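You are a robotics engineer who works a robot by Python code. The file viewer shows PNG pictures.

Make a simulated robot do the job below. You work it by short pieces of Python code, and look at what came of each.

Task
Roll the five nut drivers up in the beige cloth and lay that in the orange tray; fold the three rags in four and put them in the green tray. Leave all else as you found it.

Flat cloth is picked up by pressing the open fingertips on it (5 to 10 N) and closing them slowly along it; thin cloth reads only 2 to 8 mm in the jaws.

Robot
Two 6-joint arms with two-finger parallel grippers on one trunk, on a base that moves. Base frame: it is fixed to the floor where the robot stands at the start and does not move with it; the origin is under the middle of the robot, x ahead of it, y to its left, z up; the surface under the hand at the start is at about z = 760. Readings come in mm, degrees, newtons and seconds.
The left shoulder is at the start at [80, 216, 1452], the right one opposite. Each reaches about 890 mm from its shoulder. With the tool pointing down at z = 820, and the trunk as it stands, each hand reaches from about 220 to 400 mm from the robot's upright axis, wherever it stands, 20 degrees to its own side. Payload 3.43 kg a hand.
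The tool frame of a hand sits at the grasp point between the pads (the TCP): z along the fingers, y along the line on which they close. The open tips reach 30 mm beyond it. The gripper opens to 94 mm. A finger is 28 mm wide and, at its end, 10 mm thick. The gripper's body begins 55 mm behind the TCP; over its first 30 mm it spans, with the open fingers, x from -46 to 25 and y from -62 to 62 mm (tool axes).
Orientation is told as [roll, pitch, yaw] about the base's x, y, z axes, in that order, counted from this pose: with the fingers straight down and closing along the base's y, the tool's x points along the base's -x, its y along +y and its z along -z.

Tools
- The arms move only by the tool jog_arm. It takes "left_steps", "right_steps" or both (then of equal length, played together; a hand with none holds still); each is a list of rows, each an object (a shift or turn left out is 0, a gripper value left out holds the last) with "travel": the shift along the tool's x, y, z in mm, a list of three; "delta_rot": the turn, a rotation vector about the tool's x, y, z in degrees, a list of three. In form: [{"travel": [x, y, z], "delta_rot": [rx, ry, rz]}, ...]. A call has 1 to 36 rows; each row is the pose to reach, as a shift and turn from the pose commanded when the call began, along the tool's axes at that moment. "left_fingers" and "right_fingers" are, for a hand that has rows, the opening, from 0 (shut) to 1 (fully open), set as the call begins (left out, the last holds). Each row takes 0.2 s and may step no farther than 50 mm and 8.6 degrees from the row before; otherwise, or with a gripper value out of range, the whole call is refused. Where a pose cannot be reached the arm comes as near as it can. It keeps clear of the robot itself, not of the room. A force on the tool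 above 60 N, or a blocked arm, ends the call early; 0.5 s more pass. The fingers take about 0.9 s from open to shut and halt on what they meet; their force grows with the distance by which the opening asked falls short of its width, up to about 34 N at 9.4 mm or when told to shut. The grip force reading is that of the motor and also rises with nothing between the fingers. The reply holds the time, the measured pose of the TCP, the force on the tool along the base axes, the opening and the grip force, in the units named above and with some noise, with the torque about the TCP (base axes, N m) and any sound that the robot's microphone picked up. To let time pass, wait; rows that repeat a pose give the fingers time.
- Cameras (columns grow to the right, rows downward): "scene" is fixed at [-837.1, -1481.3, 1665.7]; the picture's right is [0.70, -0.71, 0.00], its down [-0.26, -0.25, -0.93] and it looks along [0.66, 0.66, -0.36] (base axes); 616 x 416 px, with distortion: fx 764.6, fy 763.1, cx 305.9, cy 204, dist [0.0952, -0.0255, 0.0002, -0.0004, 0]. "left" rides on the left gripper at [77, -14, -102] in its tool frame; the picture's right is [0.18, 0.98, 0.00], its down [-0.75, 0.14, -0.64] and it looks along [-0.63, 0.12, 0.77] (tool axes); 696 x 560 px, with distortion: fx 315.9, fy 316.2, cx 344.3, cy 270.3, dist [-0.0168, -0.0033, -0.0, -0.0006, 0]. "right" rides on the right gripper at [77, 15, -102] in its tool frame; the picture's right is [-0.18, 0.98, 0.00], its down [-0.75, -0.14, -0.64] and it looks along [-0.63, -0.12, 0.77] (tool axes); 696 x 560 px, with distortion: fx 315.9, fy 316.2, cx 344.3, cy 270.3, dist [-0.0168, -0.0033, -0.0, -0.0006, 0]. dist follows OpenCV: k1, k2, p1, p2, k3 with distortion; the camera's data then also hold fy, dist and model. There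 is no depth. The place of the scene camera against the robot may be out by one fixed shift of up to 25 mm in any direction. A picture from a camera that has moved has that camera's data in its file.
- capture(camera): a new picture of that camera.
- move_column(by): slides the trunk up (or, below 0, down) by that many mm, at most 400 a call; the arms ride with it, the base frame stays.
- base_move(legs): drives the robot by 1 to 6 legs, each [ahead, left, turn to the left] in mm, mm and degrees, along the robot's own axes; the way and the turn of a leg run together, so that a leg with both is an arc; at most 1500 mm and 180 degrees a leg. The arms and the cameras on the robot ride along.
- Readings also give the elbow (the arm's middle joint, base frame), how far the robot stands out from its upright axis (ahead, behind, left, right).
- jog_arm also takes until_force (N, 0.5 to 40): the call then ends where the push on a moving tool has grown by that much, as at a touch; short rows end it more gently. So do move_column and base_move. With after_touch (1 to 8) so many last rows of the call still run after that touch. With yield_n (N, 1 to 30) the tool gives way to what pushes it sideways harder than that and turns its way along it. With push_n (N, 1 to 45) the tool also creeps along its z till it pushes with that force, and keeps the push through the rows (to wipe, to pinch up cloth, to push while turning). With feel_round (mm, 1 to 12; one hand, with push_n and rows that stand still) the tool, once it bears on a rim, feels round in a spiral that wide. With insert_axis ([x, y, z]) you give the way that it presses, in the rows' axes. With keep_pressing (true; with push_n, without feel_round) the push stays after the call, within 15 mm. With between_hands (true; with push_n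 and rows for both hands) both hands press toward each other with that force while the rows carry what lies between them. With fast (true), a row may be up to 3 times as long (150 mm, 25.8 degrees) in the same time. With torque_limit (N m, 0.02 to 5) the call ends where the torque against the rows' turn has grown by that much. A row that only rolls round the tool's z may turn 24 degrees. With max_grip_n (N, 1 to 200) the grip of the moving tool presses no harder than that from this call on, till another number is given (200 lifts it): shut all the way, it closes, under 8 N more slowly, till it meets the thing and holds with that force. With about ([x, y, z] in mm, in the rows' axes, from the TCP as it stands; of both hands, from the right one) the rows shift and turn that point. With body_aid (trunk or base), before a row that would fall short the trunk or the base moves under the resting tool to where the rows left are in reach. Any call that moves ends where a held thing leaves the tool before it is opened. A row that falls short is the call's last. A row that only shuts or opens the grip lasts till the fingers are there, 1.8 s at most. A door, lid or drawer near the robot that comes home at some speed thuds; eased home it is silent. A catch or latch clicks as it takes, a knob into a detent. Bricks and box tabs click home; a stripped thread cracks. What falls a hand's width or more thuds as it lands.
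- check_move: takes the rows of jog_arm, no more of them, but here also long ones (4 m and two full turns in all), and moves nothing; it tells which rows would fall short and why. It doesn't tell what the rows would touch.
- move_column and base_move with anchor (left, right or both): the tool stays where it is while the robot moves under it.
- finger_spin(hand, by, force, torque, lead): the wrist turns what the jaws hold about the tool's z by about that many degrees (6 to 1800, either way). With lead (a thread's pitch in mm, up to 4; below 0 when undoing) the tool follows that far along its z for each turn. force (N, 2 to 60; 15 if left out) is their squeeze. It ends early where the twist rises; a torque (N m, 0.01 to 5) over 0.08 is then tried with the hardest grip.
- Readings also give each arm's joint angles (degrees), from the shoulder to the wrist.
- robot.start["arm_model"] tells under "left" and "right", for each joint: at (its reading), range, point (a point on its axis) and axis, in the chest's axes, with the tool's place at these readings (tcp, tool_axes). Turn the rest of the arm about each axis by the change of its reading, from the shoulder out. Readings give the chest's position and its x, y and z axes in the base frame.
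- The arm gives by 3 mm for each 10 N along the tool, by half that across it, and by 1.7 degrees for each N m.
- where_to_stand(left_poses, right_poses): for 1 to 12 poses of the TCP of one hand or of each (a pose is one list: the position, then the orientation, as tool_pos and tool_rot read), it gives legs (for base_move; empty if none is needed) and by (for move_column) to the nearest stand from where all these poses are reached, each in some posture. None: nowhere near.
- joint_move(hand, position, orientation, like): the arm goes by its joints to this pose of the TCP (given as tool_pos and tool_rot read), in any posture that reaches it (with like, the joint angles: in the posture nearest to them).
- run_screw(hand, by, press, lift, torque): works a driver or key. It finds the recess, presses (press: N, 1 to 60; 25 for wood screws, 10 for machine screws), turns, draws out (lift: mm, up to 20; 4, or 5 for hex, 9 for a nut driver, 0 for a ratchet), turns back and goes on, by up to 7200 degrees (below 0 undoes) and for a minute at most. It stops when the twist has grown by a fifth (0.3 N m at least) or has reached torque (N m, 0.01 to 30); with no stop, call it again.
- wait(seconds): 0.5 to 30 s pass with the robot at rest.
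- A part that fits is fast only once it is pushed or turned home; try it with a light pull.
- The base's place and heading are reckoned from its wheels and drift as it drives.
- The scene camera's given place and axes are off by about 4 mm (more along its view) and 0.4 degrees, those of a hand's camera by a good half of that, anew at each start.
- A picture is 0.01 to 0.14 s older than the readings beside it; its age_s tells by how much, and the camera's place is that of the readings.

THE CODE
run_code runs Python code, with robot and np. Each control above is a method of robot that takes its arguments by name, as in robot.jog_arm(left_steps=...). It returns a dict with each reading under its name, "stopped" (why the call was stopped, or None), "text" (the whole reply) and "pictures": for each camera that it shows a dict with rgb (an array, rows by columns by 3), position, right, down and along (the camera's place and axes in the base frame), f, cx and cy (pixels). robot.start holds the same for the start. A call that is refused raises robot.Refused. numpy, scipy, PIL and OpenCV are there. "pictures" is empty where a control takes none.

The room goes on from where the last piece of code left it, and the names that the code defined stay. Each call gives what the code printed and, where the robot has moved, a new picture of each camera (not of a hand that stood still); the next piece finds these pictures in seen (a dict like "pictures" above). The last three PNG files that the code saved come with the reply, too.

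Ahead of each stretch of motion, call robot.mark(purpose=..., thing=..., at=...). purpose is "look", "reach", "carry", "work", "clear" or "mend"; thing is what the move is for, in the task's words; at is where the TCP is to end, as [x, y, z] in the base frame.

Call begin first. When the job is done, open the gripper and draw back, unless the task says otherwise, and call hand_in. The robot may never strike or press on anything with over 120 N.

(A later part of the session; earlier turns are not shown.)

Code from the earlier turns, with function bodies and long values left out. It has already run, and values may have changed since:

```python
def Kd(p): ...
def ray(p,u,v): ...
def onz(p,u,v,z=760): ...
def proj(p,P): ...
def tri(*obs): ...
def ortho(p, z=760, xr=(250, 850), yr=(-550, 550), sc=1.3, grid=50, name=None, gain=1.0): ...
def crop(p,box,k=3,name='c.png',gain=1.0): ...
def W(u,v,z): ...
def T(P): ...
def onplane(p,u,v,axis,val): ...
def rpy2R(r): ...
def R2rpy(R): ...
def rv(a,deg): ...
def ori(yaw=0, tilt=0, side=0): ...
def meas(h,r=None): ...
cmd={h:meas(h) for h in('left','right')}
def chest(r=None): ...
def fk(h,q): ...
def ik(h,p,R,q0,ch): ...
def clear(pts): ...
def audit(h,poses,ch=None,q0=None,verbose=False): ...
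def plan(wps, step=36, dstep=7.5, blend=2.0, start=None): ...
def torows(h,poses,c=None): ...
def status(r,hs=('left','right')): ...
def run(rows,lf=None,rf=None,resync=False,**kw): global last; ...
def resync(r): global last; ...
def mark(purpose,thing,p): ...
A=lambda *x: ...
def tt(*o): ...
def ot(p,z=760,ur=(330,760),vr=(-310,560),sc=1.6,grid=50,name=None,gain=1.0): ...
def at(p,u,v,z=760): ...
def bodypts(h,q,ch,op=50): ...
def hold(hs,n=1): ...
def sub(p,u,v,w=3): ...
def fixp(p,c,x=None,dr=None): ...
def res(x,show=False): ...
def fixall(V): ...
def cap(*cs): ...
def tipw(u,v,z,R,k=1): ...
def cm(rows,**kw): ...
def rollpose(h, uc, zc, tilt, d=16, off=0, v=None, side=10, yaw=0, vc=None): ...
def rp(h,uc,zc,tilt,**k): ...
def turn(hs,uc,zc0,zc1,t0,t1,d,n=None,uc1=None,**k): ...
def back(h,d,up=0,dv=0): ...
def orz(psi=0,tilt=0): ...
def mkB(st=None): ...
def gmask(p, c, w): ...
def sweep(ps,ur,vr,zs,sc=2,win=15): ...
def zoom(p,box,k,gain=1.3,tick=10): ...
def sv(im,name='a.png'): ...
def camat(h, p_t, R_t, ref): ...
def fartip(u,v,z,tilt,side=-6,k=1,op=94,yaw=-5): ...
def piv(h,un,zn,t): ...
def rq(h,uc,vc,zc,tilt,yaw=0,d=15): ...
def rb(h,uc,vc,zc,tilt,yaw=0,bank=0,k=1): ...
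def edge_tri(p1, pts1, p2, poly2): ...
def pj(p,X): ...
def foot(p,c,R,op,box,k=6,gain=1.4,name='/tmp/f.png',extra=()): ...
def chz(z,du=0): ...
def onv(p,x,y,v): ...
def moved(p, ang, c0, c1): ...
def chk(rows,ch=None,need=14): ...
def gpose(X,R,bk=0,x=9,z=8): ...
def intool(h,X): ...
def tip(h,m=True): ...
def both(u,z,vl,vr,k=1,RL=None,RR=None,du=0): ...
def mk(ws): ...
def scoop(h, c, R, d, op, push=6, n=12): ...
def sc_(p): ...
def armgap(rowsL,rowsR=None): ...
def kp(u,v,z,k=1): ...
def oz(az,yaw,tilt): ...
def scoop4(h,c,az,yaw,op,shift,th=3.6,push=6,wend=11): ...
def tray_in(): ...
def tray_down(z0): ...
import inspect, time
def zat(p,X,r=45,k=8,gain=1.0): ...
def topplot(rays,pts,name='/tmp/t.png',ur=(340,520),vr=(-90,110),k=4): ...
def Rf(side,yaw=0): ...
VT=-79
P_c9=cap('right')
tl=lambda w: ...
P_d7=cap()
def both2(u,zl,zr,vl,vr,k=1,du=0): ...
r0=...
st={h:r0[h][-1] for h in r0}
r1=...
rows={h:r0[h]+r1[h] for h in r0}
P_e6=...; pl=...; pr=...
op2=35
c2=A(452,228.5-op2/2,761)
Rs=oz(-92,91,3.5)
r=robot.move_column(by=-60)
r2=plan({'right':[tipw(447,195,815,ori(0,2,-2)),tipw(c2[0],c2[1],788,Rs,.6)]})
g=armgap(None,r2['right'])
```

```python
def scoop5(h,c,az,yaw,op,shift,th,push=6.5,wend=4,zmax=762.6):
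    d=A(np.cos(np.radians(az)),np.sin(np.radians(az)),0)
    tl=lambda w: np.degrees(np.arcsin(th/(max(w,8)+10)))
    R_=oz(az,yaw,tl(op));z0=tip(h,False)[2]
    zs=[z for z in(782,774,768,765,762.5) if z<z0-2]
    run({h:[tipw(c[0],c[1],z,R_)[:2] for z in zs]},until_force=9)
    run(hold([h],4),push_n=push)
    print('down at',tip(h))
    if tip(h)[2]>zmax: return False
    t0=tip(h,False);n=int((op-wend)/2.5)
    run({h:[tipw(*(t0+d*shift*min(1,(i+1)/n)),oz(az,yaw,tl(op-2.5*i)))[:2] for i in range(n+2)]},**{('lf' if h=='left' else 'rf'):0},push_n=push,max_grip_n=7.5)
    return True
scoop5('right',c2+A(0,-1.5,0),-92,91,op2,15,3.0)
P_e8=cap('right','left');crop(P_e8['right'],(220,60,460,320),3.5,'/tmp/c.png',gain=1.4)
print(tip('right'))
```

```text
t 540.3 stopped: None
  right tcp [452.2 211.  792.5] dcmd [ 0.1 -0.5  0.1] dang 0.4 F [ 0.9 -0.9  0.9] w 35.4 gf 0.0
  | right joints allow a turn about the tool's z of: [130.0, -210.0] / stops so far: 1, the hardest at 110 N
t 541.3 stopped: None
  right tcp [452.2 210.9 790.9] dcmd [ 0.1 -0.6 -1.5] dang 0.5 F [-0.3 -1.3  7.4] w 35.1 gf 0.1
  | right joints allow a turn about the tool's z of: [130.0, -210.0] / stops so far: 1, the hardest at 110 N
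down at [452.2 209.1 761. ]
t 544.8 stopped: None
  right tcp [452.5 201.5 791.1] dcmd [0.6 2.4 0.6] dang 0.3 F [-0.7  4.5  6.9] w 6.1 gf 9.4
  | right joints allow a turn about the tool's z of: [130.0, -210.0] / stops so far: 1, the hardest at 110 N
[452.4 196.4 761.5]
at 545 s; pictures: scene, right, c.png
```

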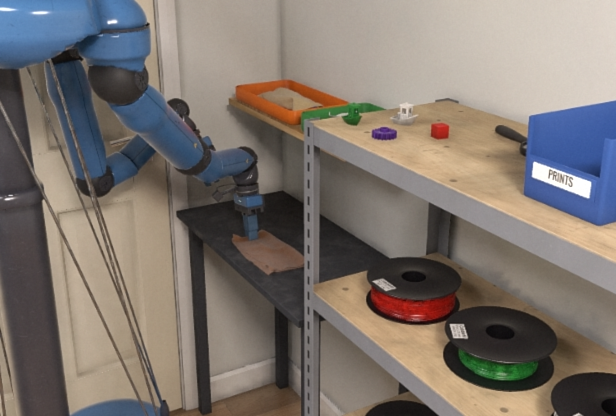

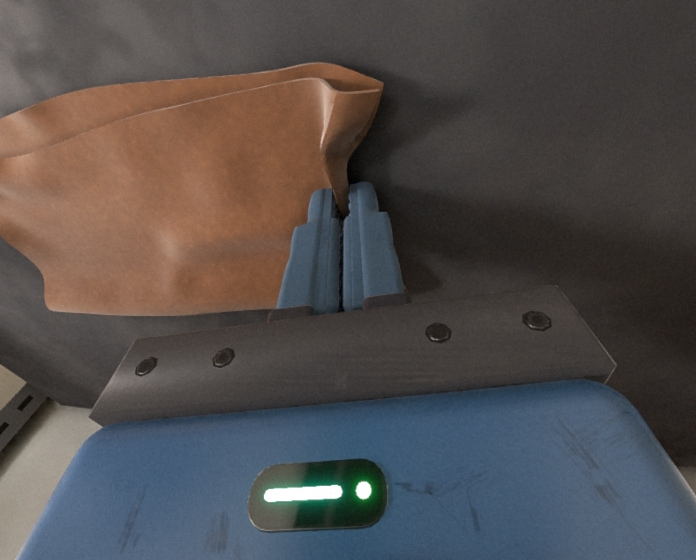

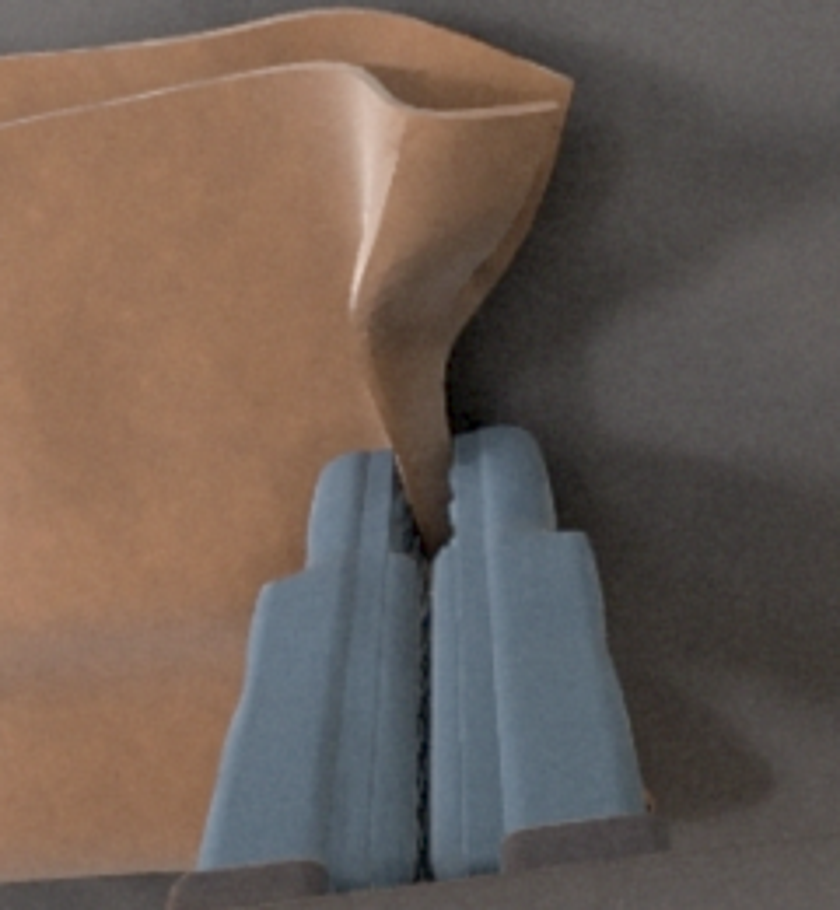

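```python
rows=plan({'right':[tipw(452,189,790,Rf(-3,-1),.5),tipw(452,158,824,Rf(2,-1),.6),tipw(451,105,841,Rf(12,-2),.7),tipw(451,55,828,Rf(22,-2),.7),tipw(451,17,803,Rf(30,-3),.6),tipw(451,-1,785,Rf(32,-3),.5)]},blend=1.5)
fin={'right':[tipw(451,-3,z,Rf(32,-3))[:2] for z in(781,777)]}
al={'right':rows['right']+fin['right']}
if chk(al,need=-3) and cm(al):
    mark('work','brown rag, second fold',(450,-19,802))
    run(rows,rf=0,max_grip_n=22)
    run(fin,until_force=6)
    P_f0=cap();crop(P_f0['scene'],(200,190,330,290),6,'/tmp/s.png',gain=1.3)
    ot(P_f0['right'],z=765,ur=(340,560),vr=(-80,180),sc=3.2,grid=25,name='/tmp/o2.png',gain=1.4)
```

```text
right rows 16 ikerr 0.0 limit margin(deg,joint,row) ((13.8), 5, 6) maxdq 10 {'shelf': 29, 'trays': 53, 'gtray': 50, 'gL': 50} qend [ -0.2  12.5   0.   80.7  32.  -91.2   4.2]
every row is in reach
t 547.9 stopped: None
  right tcp [449.  -18.8 807.2] dcmd [-1.2 -2.  -3.2] dang 0.5 F [-0.8  0.6  1.7] w 4.9 gf 19.5
  | right joints allow a turn about the tool's z of: [160.0, -170.0] / stops so far: 1, the hardest at 110 N
t 548.7 stopped: None
  right tcp [448.8 -21.7 798.9] dcmd [-1.4 -2.8 -3.5] dang 0.2 F [-2.3 -0.4  2.1] w 4.9 gf 19.6
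  | right joints allow a turn about the tool's z of: [160.0, -170.0] / stops so far: 1, the hardest at 110 N
at 549 s; pictures: scene, right, s.png, o2.png
```

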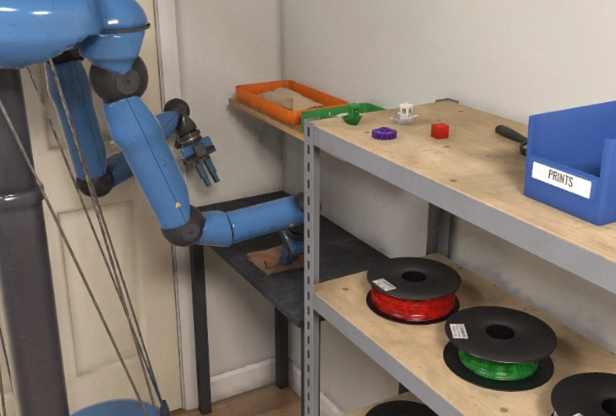

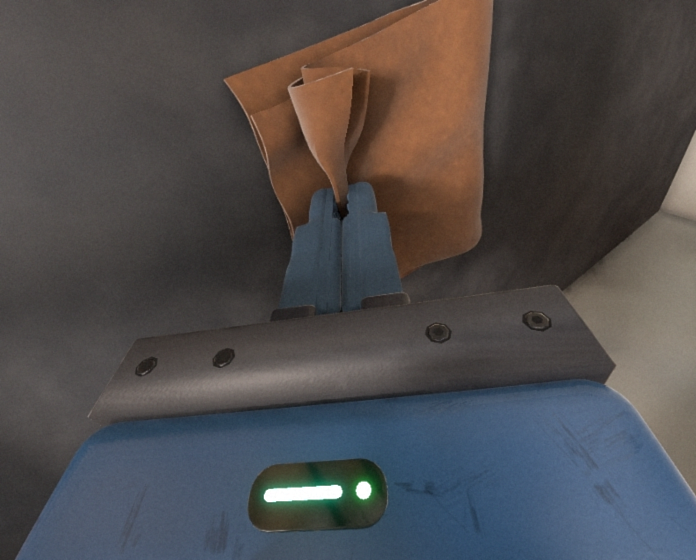

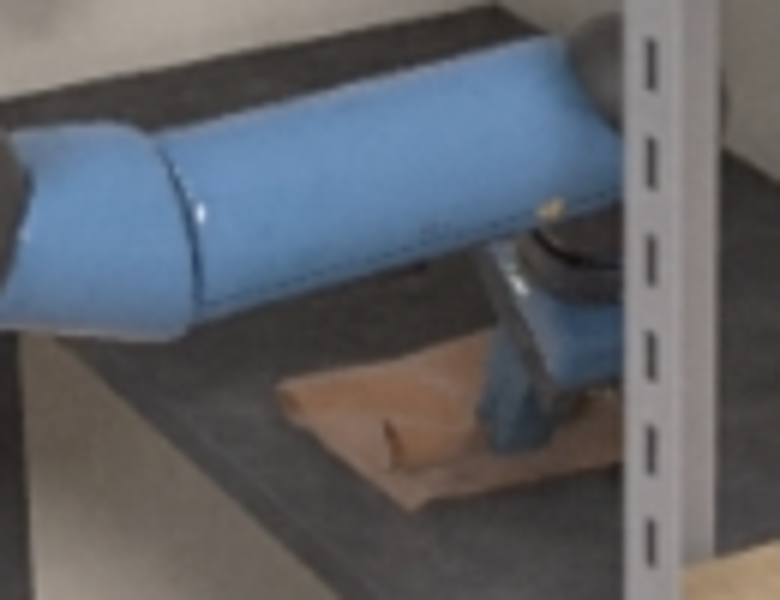

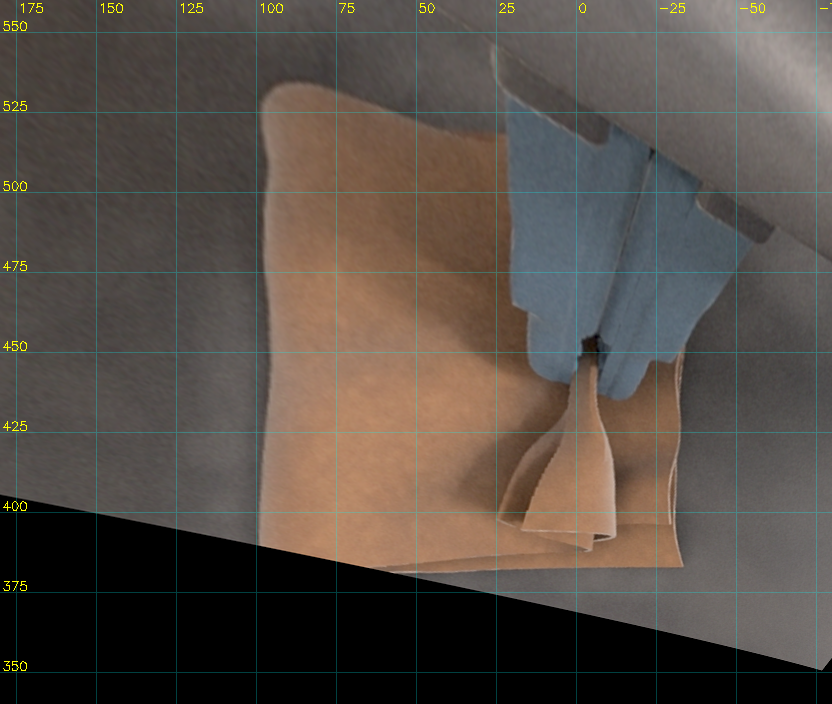

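```python
cmd['right']=meas('right')
r0={'right':[tipw(450,v,z,Rf(s,-3))[:2] for v,z,s in[(-5,777,27),(-2,779,20),(0,777,13),(0,773,7)]]}
r1={'right':[tipw(450,v,z,Rf(s,-3))[:2] for v,z,s in[(-7,770,4),(-17,769,2),(-28,769,1),(-39,769,1),(-50,769,1),(-56,773,1),(-50,790,2),(-36,808,3),(-24,818,3)]]}
rows={'right':r0['right']+r1['right']}
if chk(rows,need=3) and cm(rows):
    mark('work','brown rag, smoothing the folded end',(450,-50,799))
    run(rows,rf=36,max_grip_n=200)
    time.sleep(1)
    P_f1=cap();crop(P_f1['scene'],(230,230,320,285),10,'/tmp/s.png',gain=1.3)
    ot(P_f1['right'],z=767,ur=(340,560),vr=(-80,180),sc=3.2,grid=25,name='/tmp/o2.png',gain=1.4)
```

```text
right rows 13 ikerr 0.0 limit margin(deg,joint,row) ((9.9), 5, 12) maxdq 7 {'shelf': 38, 'gtray': 57} qend [ -11.9   15.4    0.    90.5    3.  -105.1   15.5]
every row is in reach
t 551.7 stopped: None
  right tcp [449.8 -24.8 847.9] dcmd [-0.2  0.7 -0.1] dang 0.2 F [ 0.7 -2.1 -0.6] w 36.0 gf 0.0
  | right joints allow a turn about the tool's z of: [150.0, -180.0] / stops so far: 1, the hardest at 110 N
at 552 s; pictures: scene, right, s.png, o2.png
```

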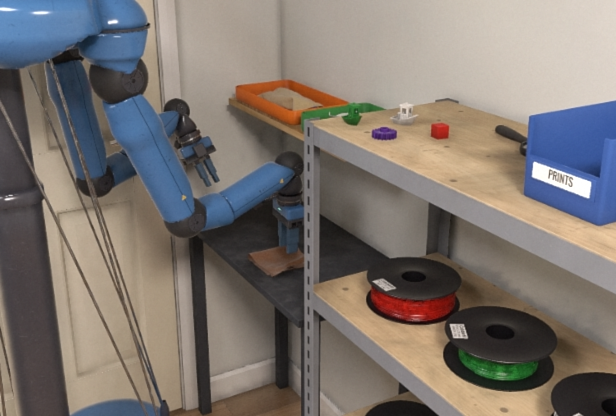

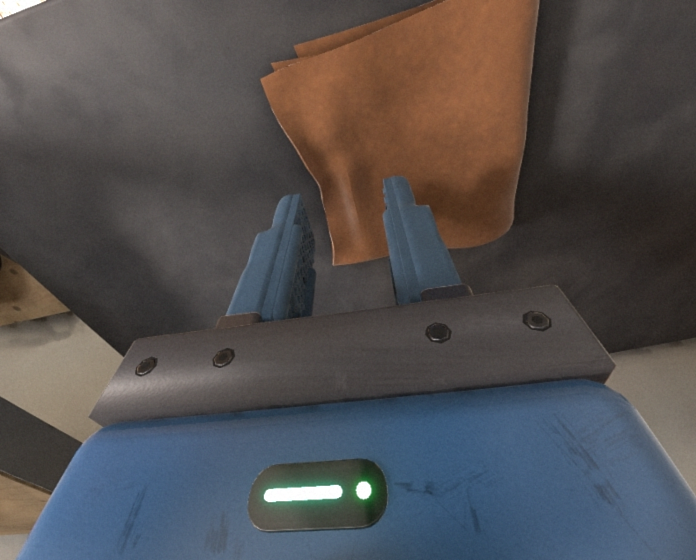

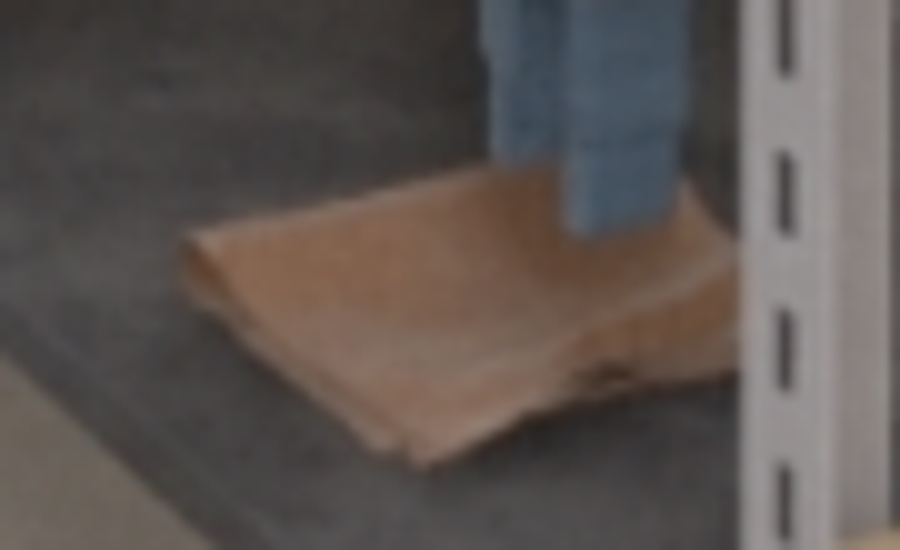

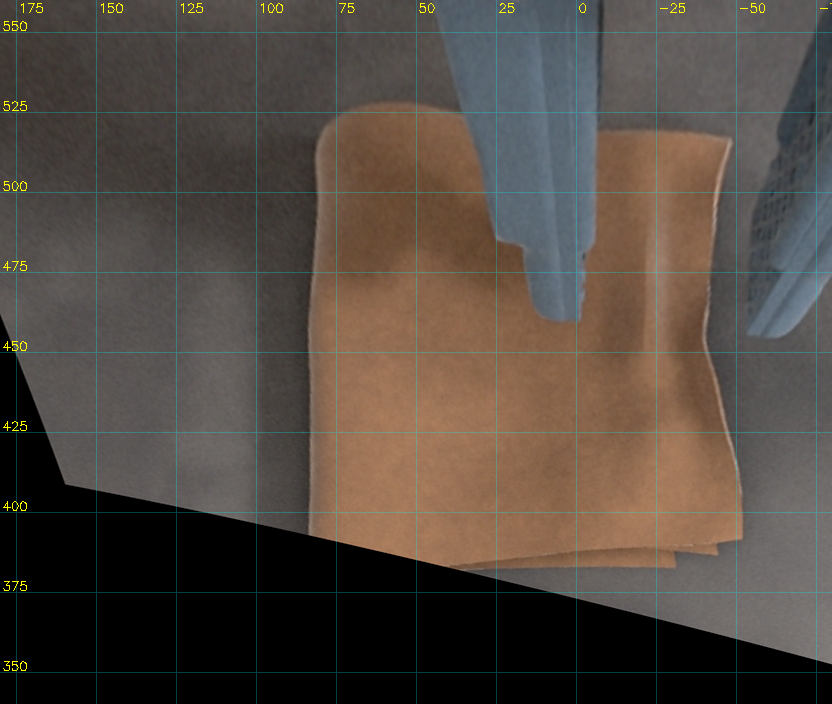

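```python
c9=P_c9['right'];d7=P_d7['right'];d6s=P_d7['scene']
print(T(d7['position']),T(c9['position']))
print('top corner',tt((c9,242.5,88),(d7,142,172)))
for X,e in edge_tri(d7,[(108,113),(85,85),(65,68),(50,55),(35,35),(25,18),(15,2)],c9,[(242,88),(235,105),(240,130),(255,160),(270,185),(283,203),(300,230)]): print(X,e)
sv(zoom(c9,(170,0,390,250),4,1.2),'/tmp/a.png');sv(zoom(P_f1['scene'],(320,90,400,130),12,1.0),'/tmp/b.png')
```

```text
[ 307.8  -90.6 1159.9] [ 508.3   -5.4 1365.7]
top corner (array([ 572. ,  -29.2, 1171.9]), [4.3, 3.3])
[ 565.   -70.9 1170.8] 0.5
[ 567.8  -87.1 1173.7] 0.4
[ 569.5  -97.2 1178.2] 0.2
[ 570.4 -104.5 1181.3] 0.3
[ 572.3 -114.5 1182.5] 0.3
[ 573.2 -120.1 1181.1] 10.4
[ 573.6 -124.5 1179.7] 23.7
at 552 s; pictures: a.png, b.png
```

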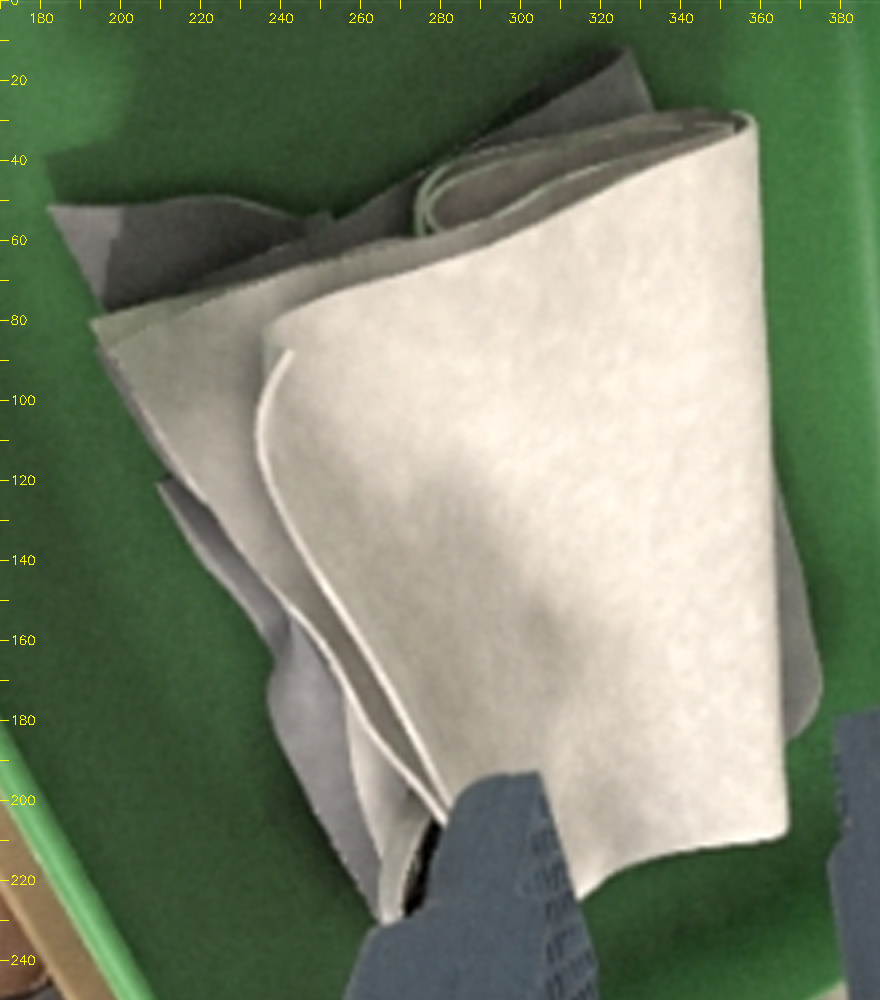

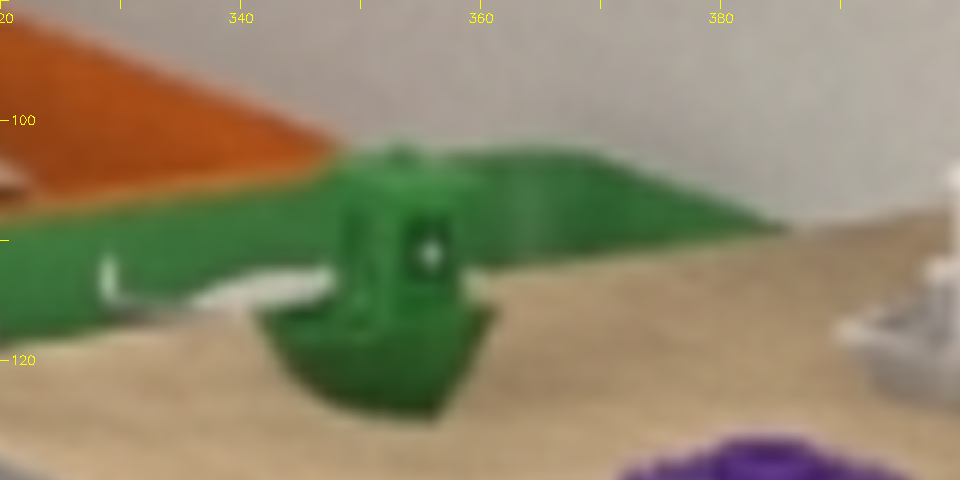

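```python
op4=46;c4=A(451,-50+op4/2,761);R4=oz(88,-90,3.9)
rows=plan({'right':[tipw(c4[0],c4[1],790,R4,.6)]},blend=1)
if chk(rows) and cm(rows):
    mark('reach','brown rag, free end of the packet',(c4[0],c4[1],791))
    run(rows,rf=op4)
    P_f3=cap('right');foot(P_f3['right'],c4,R4,op4,(250,40,450,280),k=3,gain=1.4,name='/tmp/f.png')
```

```text
right rows 3 ikerr 0.0 limit margin(deg,joint,row) ((11.0), 5, 0) maxdq 3 {'shelf': 43} qend [ -11.1   14.8    0.    86.2    3.9 -100.2   13.5]
every row is in reach
t 552.7 stopped: None
  right tcp [451.3 -28.4 819.9] dcmd [ 0.4  0.7 -0. ] dang 0.2 F [ 0.6 -0.5 -0.3] w 45.8 gf 0.1
  | right joints allow a turn about the tool's z of: [150.0, -180.0] / stops so far: 1, the hardest at 110 N
at 553 s; pictures: scene, right, f.png
```

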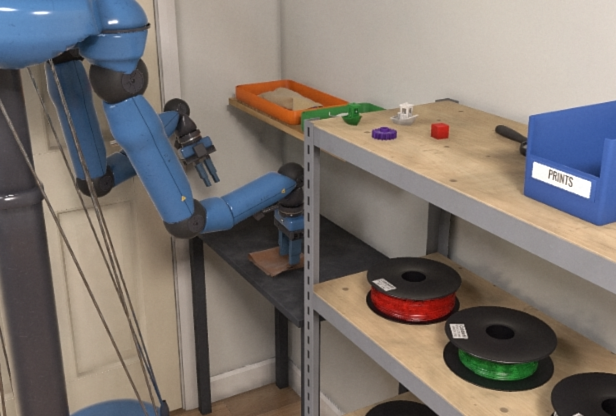

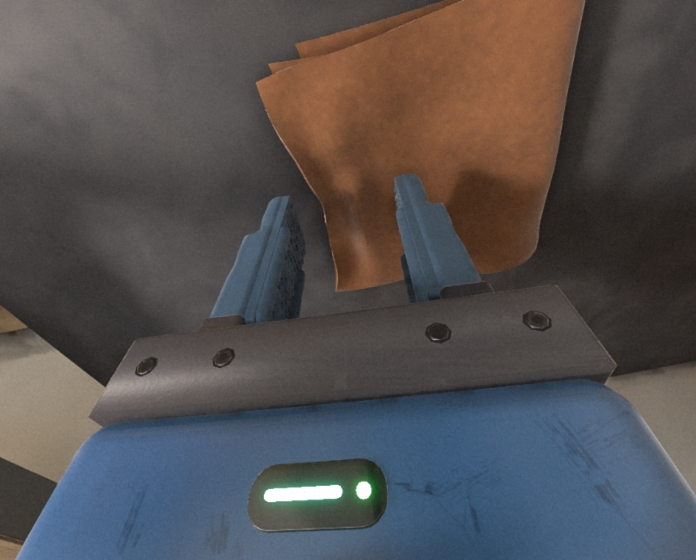

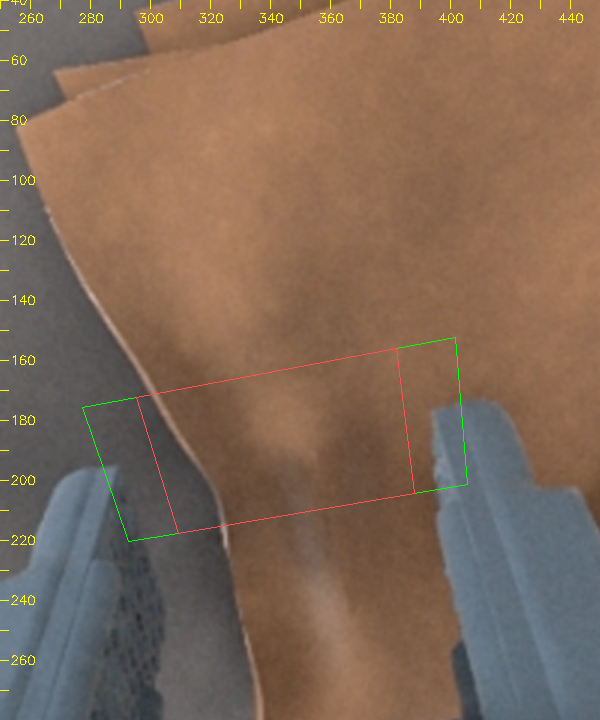

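```python
scoop5('right',c4+A(0,-1.5,0),88,-90,op4,18.5,4.2,wend=8,zmax=763)
P_f4=cap('right');crop(P_f4['right'],(220,20,480,320),3,'/tmp/c.png',gain=1.4)
print(tip('right'))
```

```text
t 554.3 stopped: None
  right tcp [451.2 -30.2 792.9] dcmd [0.3 0.6 0.5] dang 0.1 F [-0.5 -2.5  1.1] w 45.8 gf 0.0
  | right joints allow a turn about the tool's z of: [160.0, -180.0] / stops so far: 1, the hardest at 110 N
t 555.2 stopped: None
  right tcp [451.3 -30.  791.7] dcmd [ 0.4  0.7 -0.7] dang 0.2 F [-2.2 -1.9  5.7] w 45.8 gf 0.1
  | right joints allow a turn about the tool's z of: [160.0, -180.0] / stops so far: 1, the hardest at 110 N
down at [451.4 -27.9 761.8]
t 559.0 stopped: None
  right tcp [452.2 -17.7 792.1] dcmd [ 0.4 -1.3  1.2] dang 0.3 F [ 0.3 -4.7  5.2] w 9.6 gf 4.7
  | right joints allow a turn about the tool's z of: [160.0, -180.0] / stops so far: 1, the hardest at 110 N
[452.4 -10.7 762.9]
at 559 s; pictures: scene, right, c.png
```

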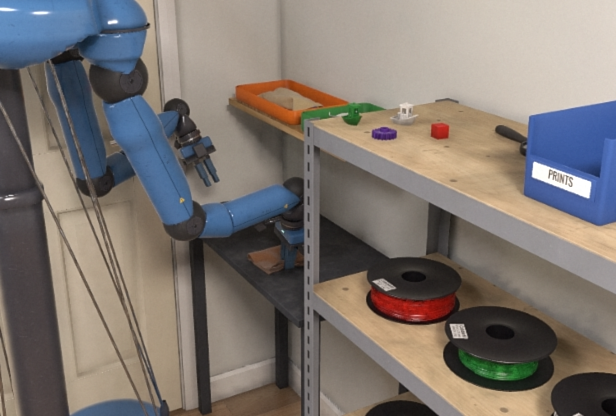

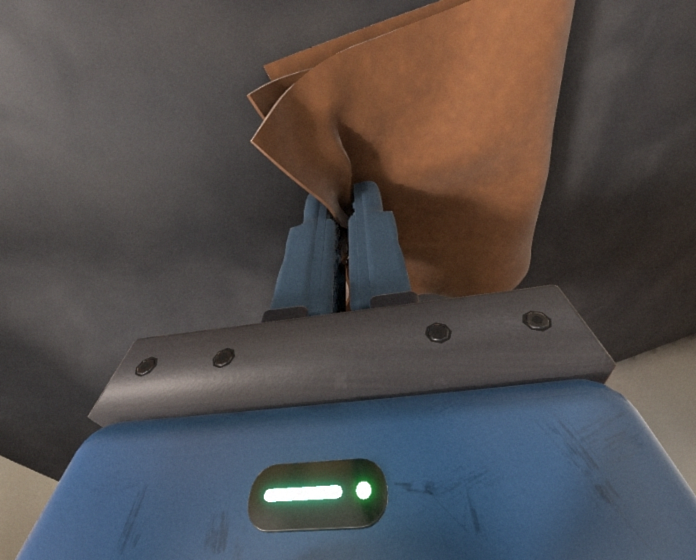

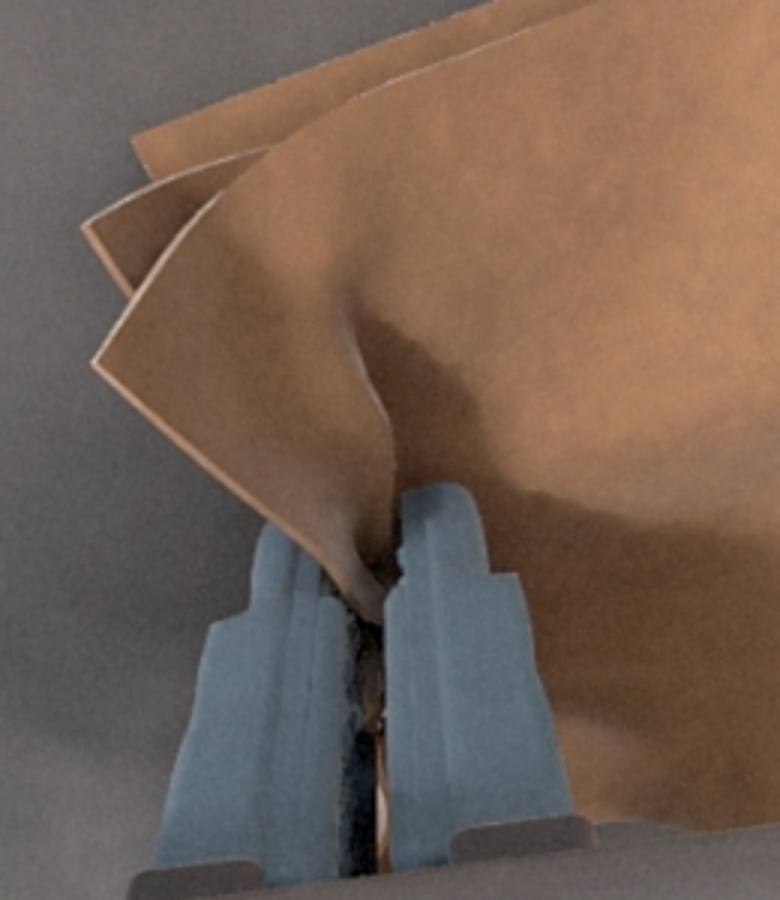

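```python
run(hold(['right'],2),rf=0,push_n=5,max_grip_n=17)
rows=plan({'right':[tipw(452,-4,788,oz(88,-90,9),.5),tipw(451,8,822,ori(-8,4,8),.6)]},blend=1.2)
mark('carry','folded brown rag, to the green tray',(575,VT,1185))
run(rows)
P_f5=cap();crop(P_f5['right'],(220,0,560,320),2.8,'/tmp/c.png',gain=1.5);crop(P_f5['scene'],(230,215,320,285),10,'/tmp/s.png',gain=1.3)
```

```text
t 559.8 stopped: None
  right tcp [454.  -16.2 795.8] dcmd [1.8 1.5 3.7] dang 0.6 F [ 3.6 -3.6  9.7] w 4.1 gf 27.3
  | right joints allow a turn about the tool's z of: [160.0, -180.0] / stops so far: 1, the hardest at 110 N
t 561.3 stopped: None
  right tcp [446.2   3.3 846.7] dcmd [-2.7 -0.5 -4.9] dang 0.8 F [ 1.5 -1.1  1.3] w 4.1 gf 16.8
  | right joints allow a turn about the tool's z of: [150.0, -190.0] / stops so far: 1, the hardest at 110 N
at 561 s; pictures: scene, right, c.png, s.png
```

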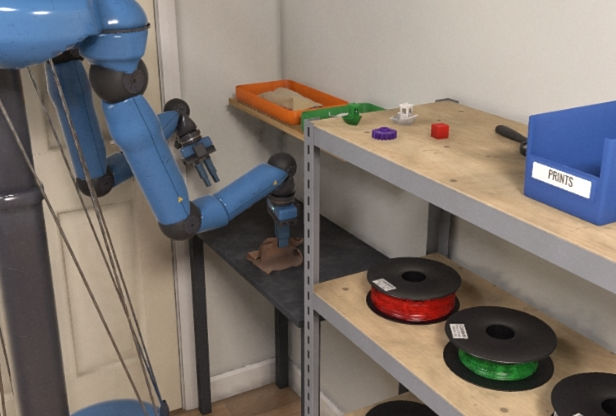

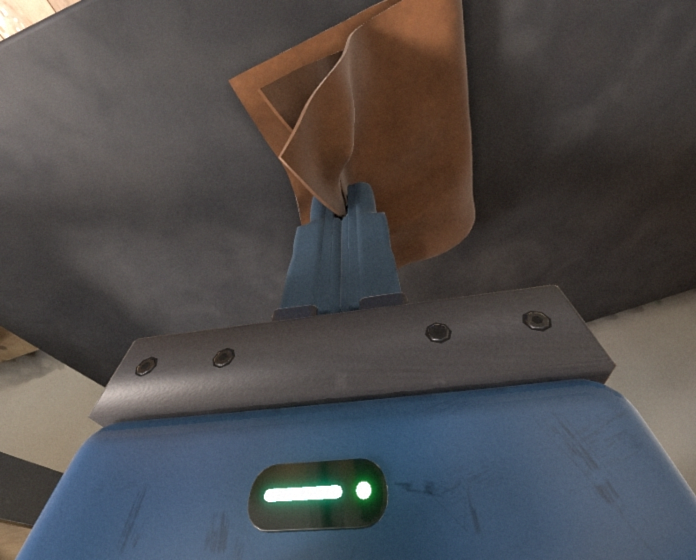

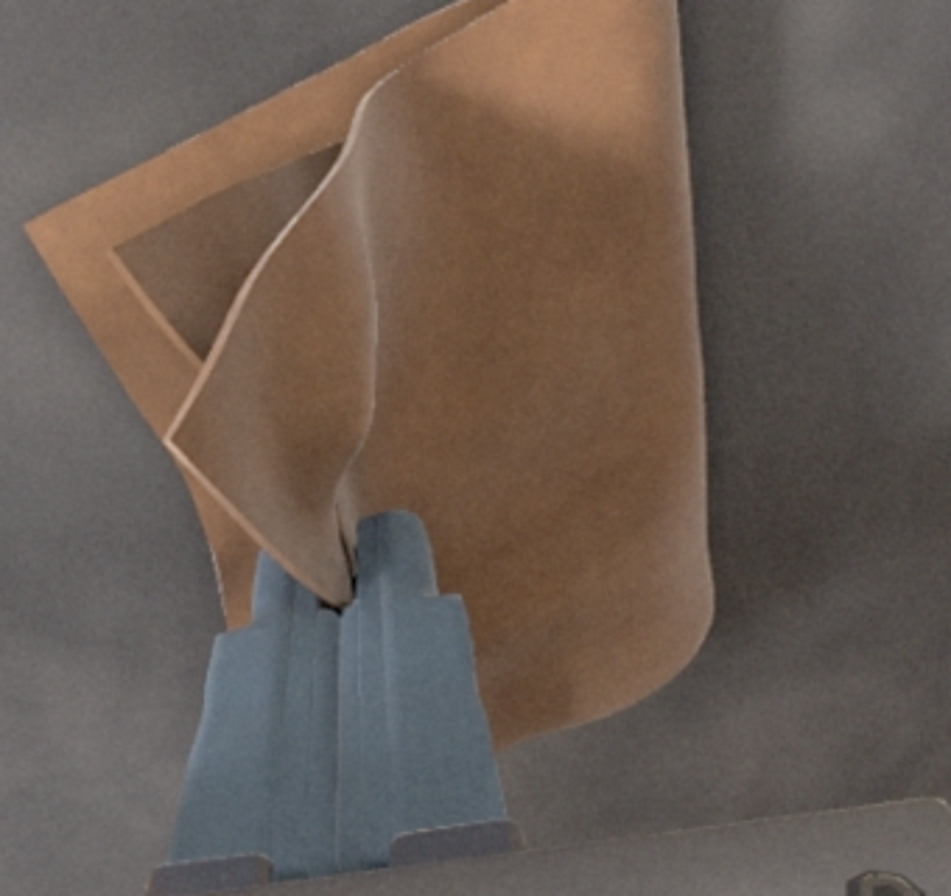

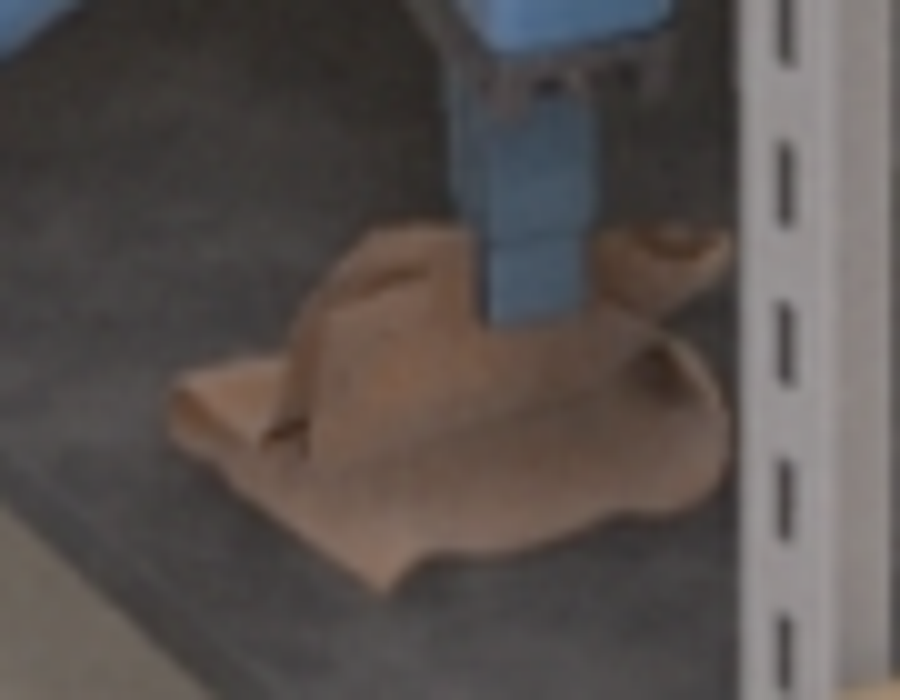

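```python
cmd['right']=meas('right')
mark('mend','brown rag, laying the lifted layers back',(452,-10,800))
rows=plan({'right':[tipw(452,-1,792,oz(88,-90,8),.5),tipw(452,-7,776,oz(88,-90,8),.3)]},blend=1)
run(rows)
run({'right':[tipw(452,-8,z,oz(88,-90,8))[:2] for z in(773,770)]},until_force=6)
op4=62;R4=oz(88,-90,3.4)
run({'right':[tipw(452,v,z,oz(88,-90,t))[:2] for v,z,t in[(-8,772,7),(-11,778,6),(-15,785,5),(-17,792,3.4),(-17,797,3.4)]]},rf=op4,max_grip_n=200)
time.sleep(1)
P_f6=cap();foot(P_f6['right'],A(452,-17,761),R4,op4,(220,10,480,300),k=3,gain=1.5,name='/tmp/f.png');crop(P_f6['scene'],(230,215,320,285),10,'/tmp/s.png',gain=1.3)
```

```text
t 562.8 stopped: None
  right tcp [452.1 -11.4 805.9] dcmd [ 0.3 -0.2  0.2] dang 0.5 F [ 0.2 -1.7  0.7] w 4.1 gf 16.0
  | right joints allow a turn about the tool's z of: [150.0, -180.0] / stops so far: 1, the hardest at 110 N
t 563.7 stopped: None
  right tcp [452.1 -12.2 800.1] dcmd [ 0.2 -0.   0.4] dang 0.5 F [-0.1 -1.6 -0.5] w 4.1 gf 16.5
  | right joints allow a turn about the tool's z of: [150.0, -180.0] / stops so far: 1, the hardest at 110 N
t 565.1 stopped: None
  right tcp [452.5 -18.7 827.2] dcmd [0.5 0.  0.3] dang 0.6 F [-0.6 -0.2 -0.9] w 62.3 gf 0.0
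  | right joints allow a turn about the tool's z of: [150.0, -180.0] / stops so far: 1, the hardest at 110 N
at 565 s; pictures: scene, right, f.png, s.png
```

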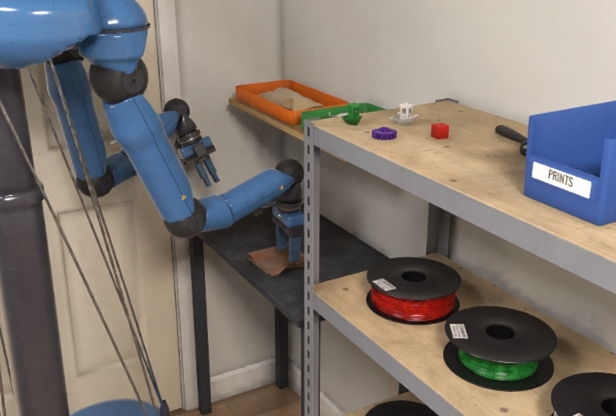

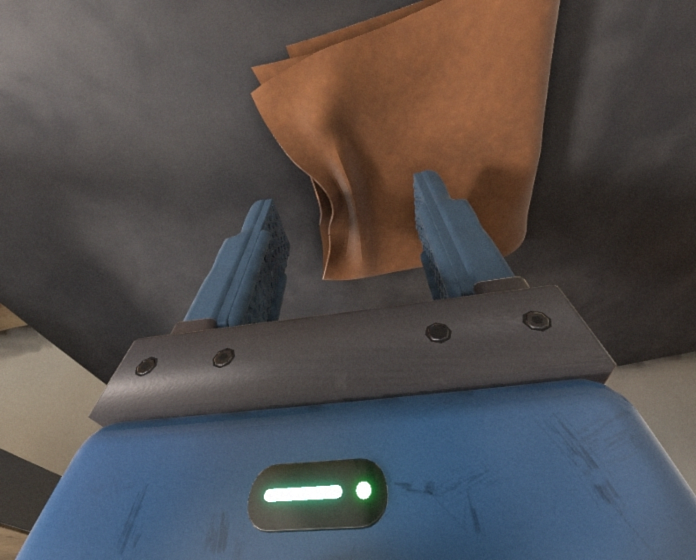

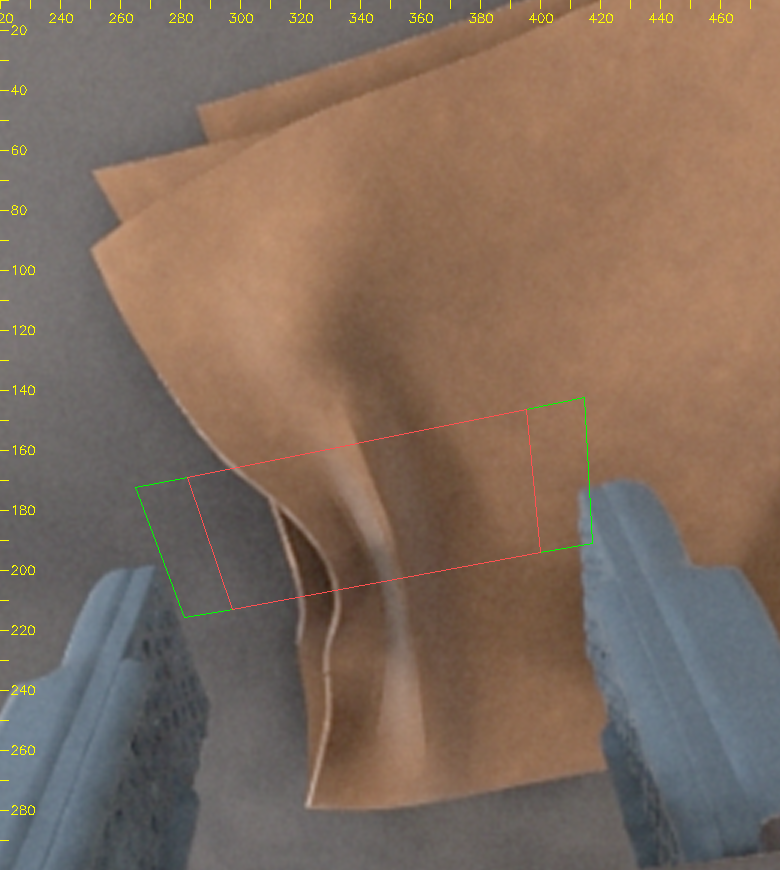

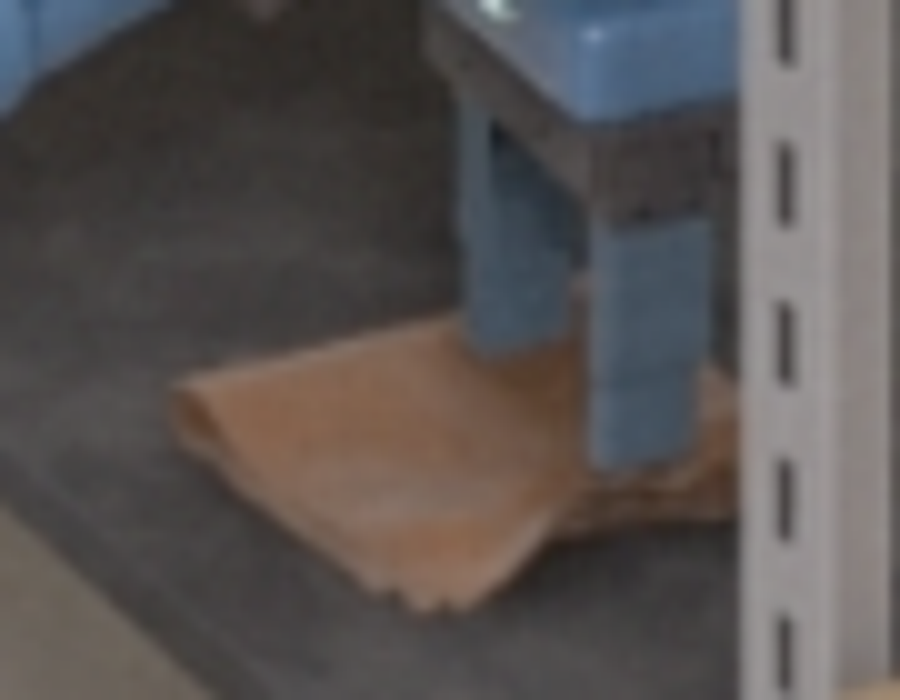

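```python
print(at(P_f6['right'],286,45,761),at(P_f5['right'],229,81,761),at(P_f5['right'],297,205,761))
mark('reach','brown rag, free end of the packet',(452,-15,791))
scoop5('right',A(452,-15,761),88,-90,62,26,4.4,wend=9,zmax=763)
P_f7=cap('right');crop(P_f7['right'],(220,20,480,320),3,'/tmp/c.png',gain=1.5)
print(tip('right'))
```

```text
[384.2 -26.2 761. ] [386.2 -26.7 761. ] [462.4 -24.  761. ]
t 567.0 stopped: None
  right tcp [452.9 -16.9 792.7] dcmd [ 1.  -0.   0.3] dang 0.5 F [-0.5 -1.   1.5] w 62.3 gf 0.1
  | right joints allow a turn about the tool's z of: [150.0, -180.0] / stops so far: 1, the hardest at 110 N
t 568.0 stopped: None
  right tcp [452.4 -16.1 791.9] dcmd [ 0.4  0.8 -0.5] dang 0.5 F [-1.  -0.5  6.2] w 62.3 gf 0.0
  | right joints allow a turn about the tool's z of: [150.0, -180.0] / stops so far: 1, the hardest at 110 N
down at [452.5 -14.2 762. ]
t 572.9 stopped: None
  right tcp [453.2   3.4 792.2] dcmd [ 0.  -1.1  1.2] dang 0.1 F [-1.8 -2.8  8. ] w 9.3 gf 5.6
  | right joints allow a turn about the tool's z of: [160.0, -180.0] / stops so far: 1, the hardest at 110 N
[453.4  10.7 763.1]
at 573 s; pictures: scene, right, c.png
```

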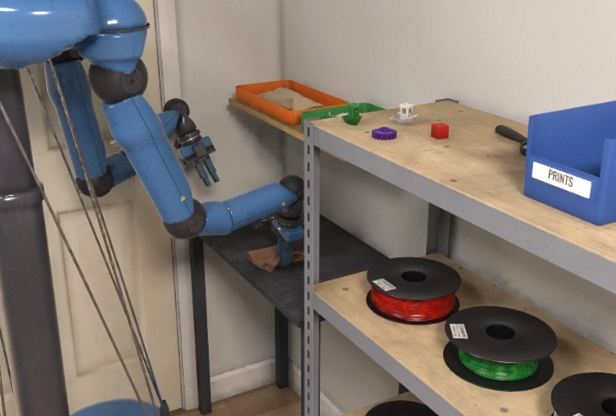

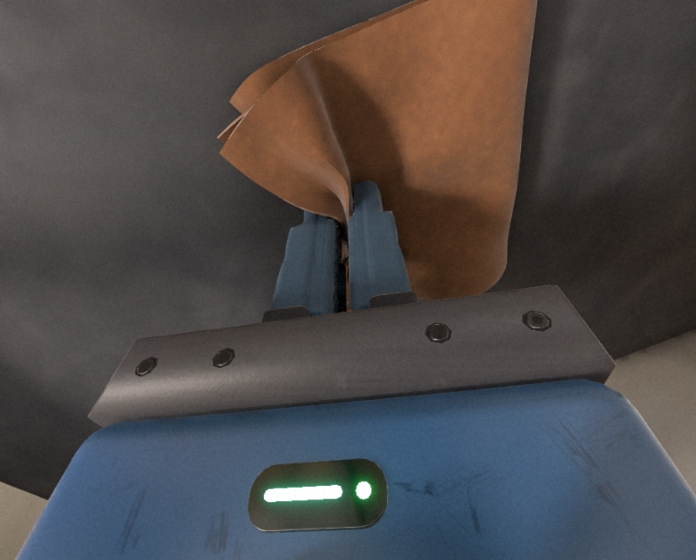

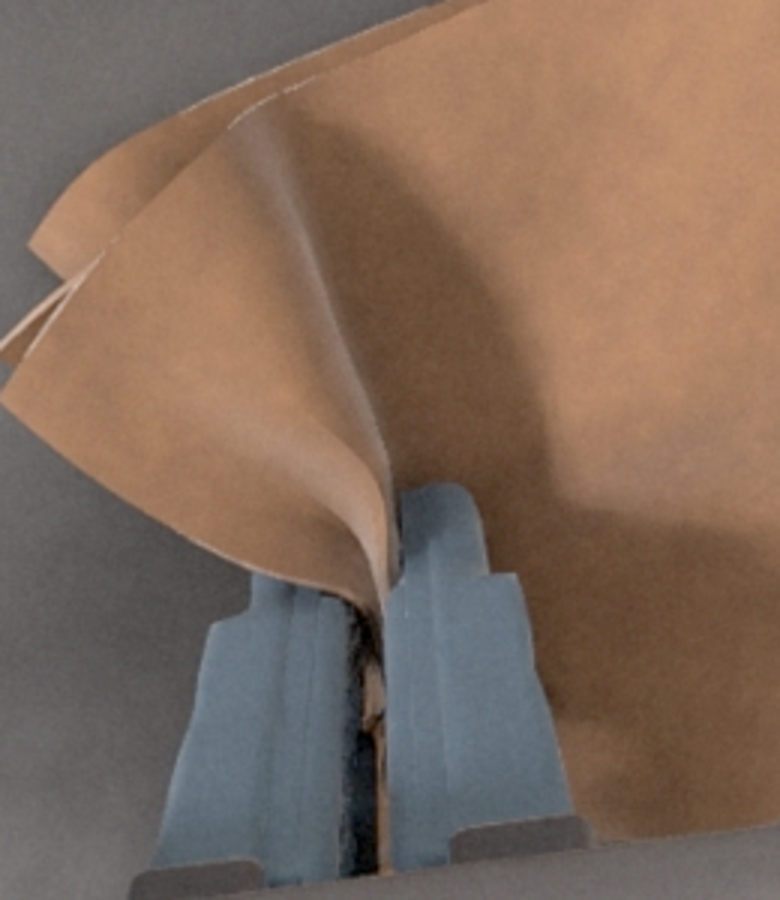

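```python
mark('carry','folded brown rag, to the green tray',(575,VT,1185))
t0=tip('right',False)
rows=plan({'right':[tipw(t0[0],t0[1]+5,786,oz(88,-90,9),.35),tipw(451,25,822,ori(-8,4,8),.6)]},blend=1.5)
run(rows,rf=0,max_grip_n=13)
P_f8=cap();crop(P_f8['right'],(220,0,560,320),2.8,'/tmp/c.png',gain=1.5);crop(P_f8['scene'],(230,215,320,285),10,'/tmp/s.png',gain=1.3)
```

```text
t 574.4 stopped: None
  right tcp [448.7  21.2 849.3] dcmd [-0.2  0.3 -2.3] dang 0.1 F [ 1.  -1.4 -0.5] w 7.8 gf 13.6
  | right joints allow a turn about the tool's z of: [140.0, -190.0] / stops so far: 1, the hardest at 110 N
at 574 s; pictures: scene, right, c.png, s.png
```

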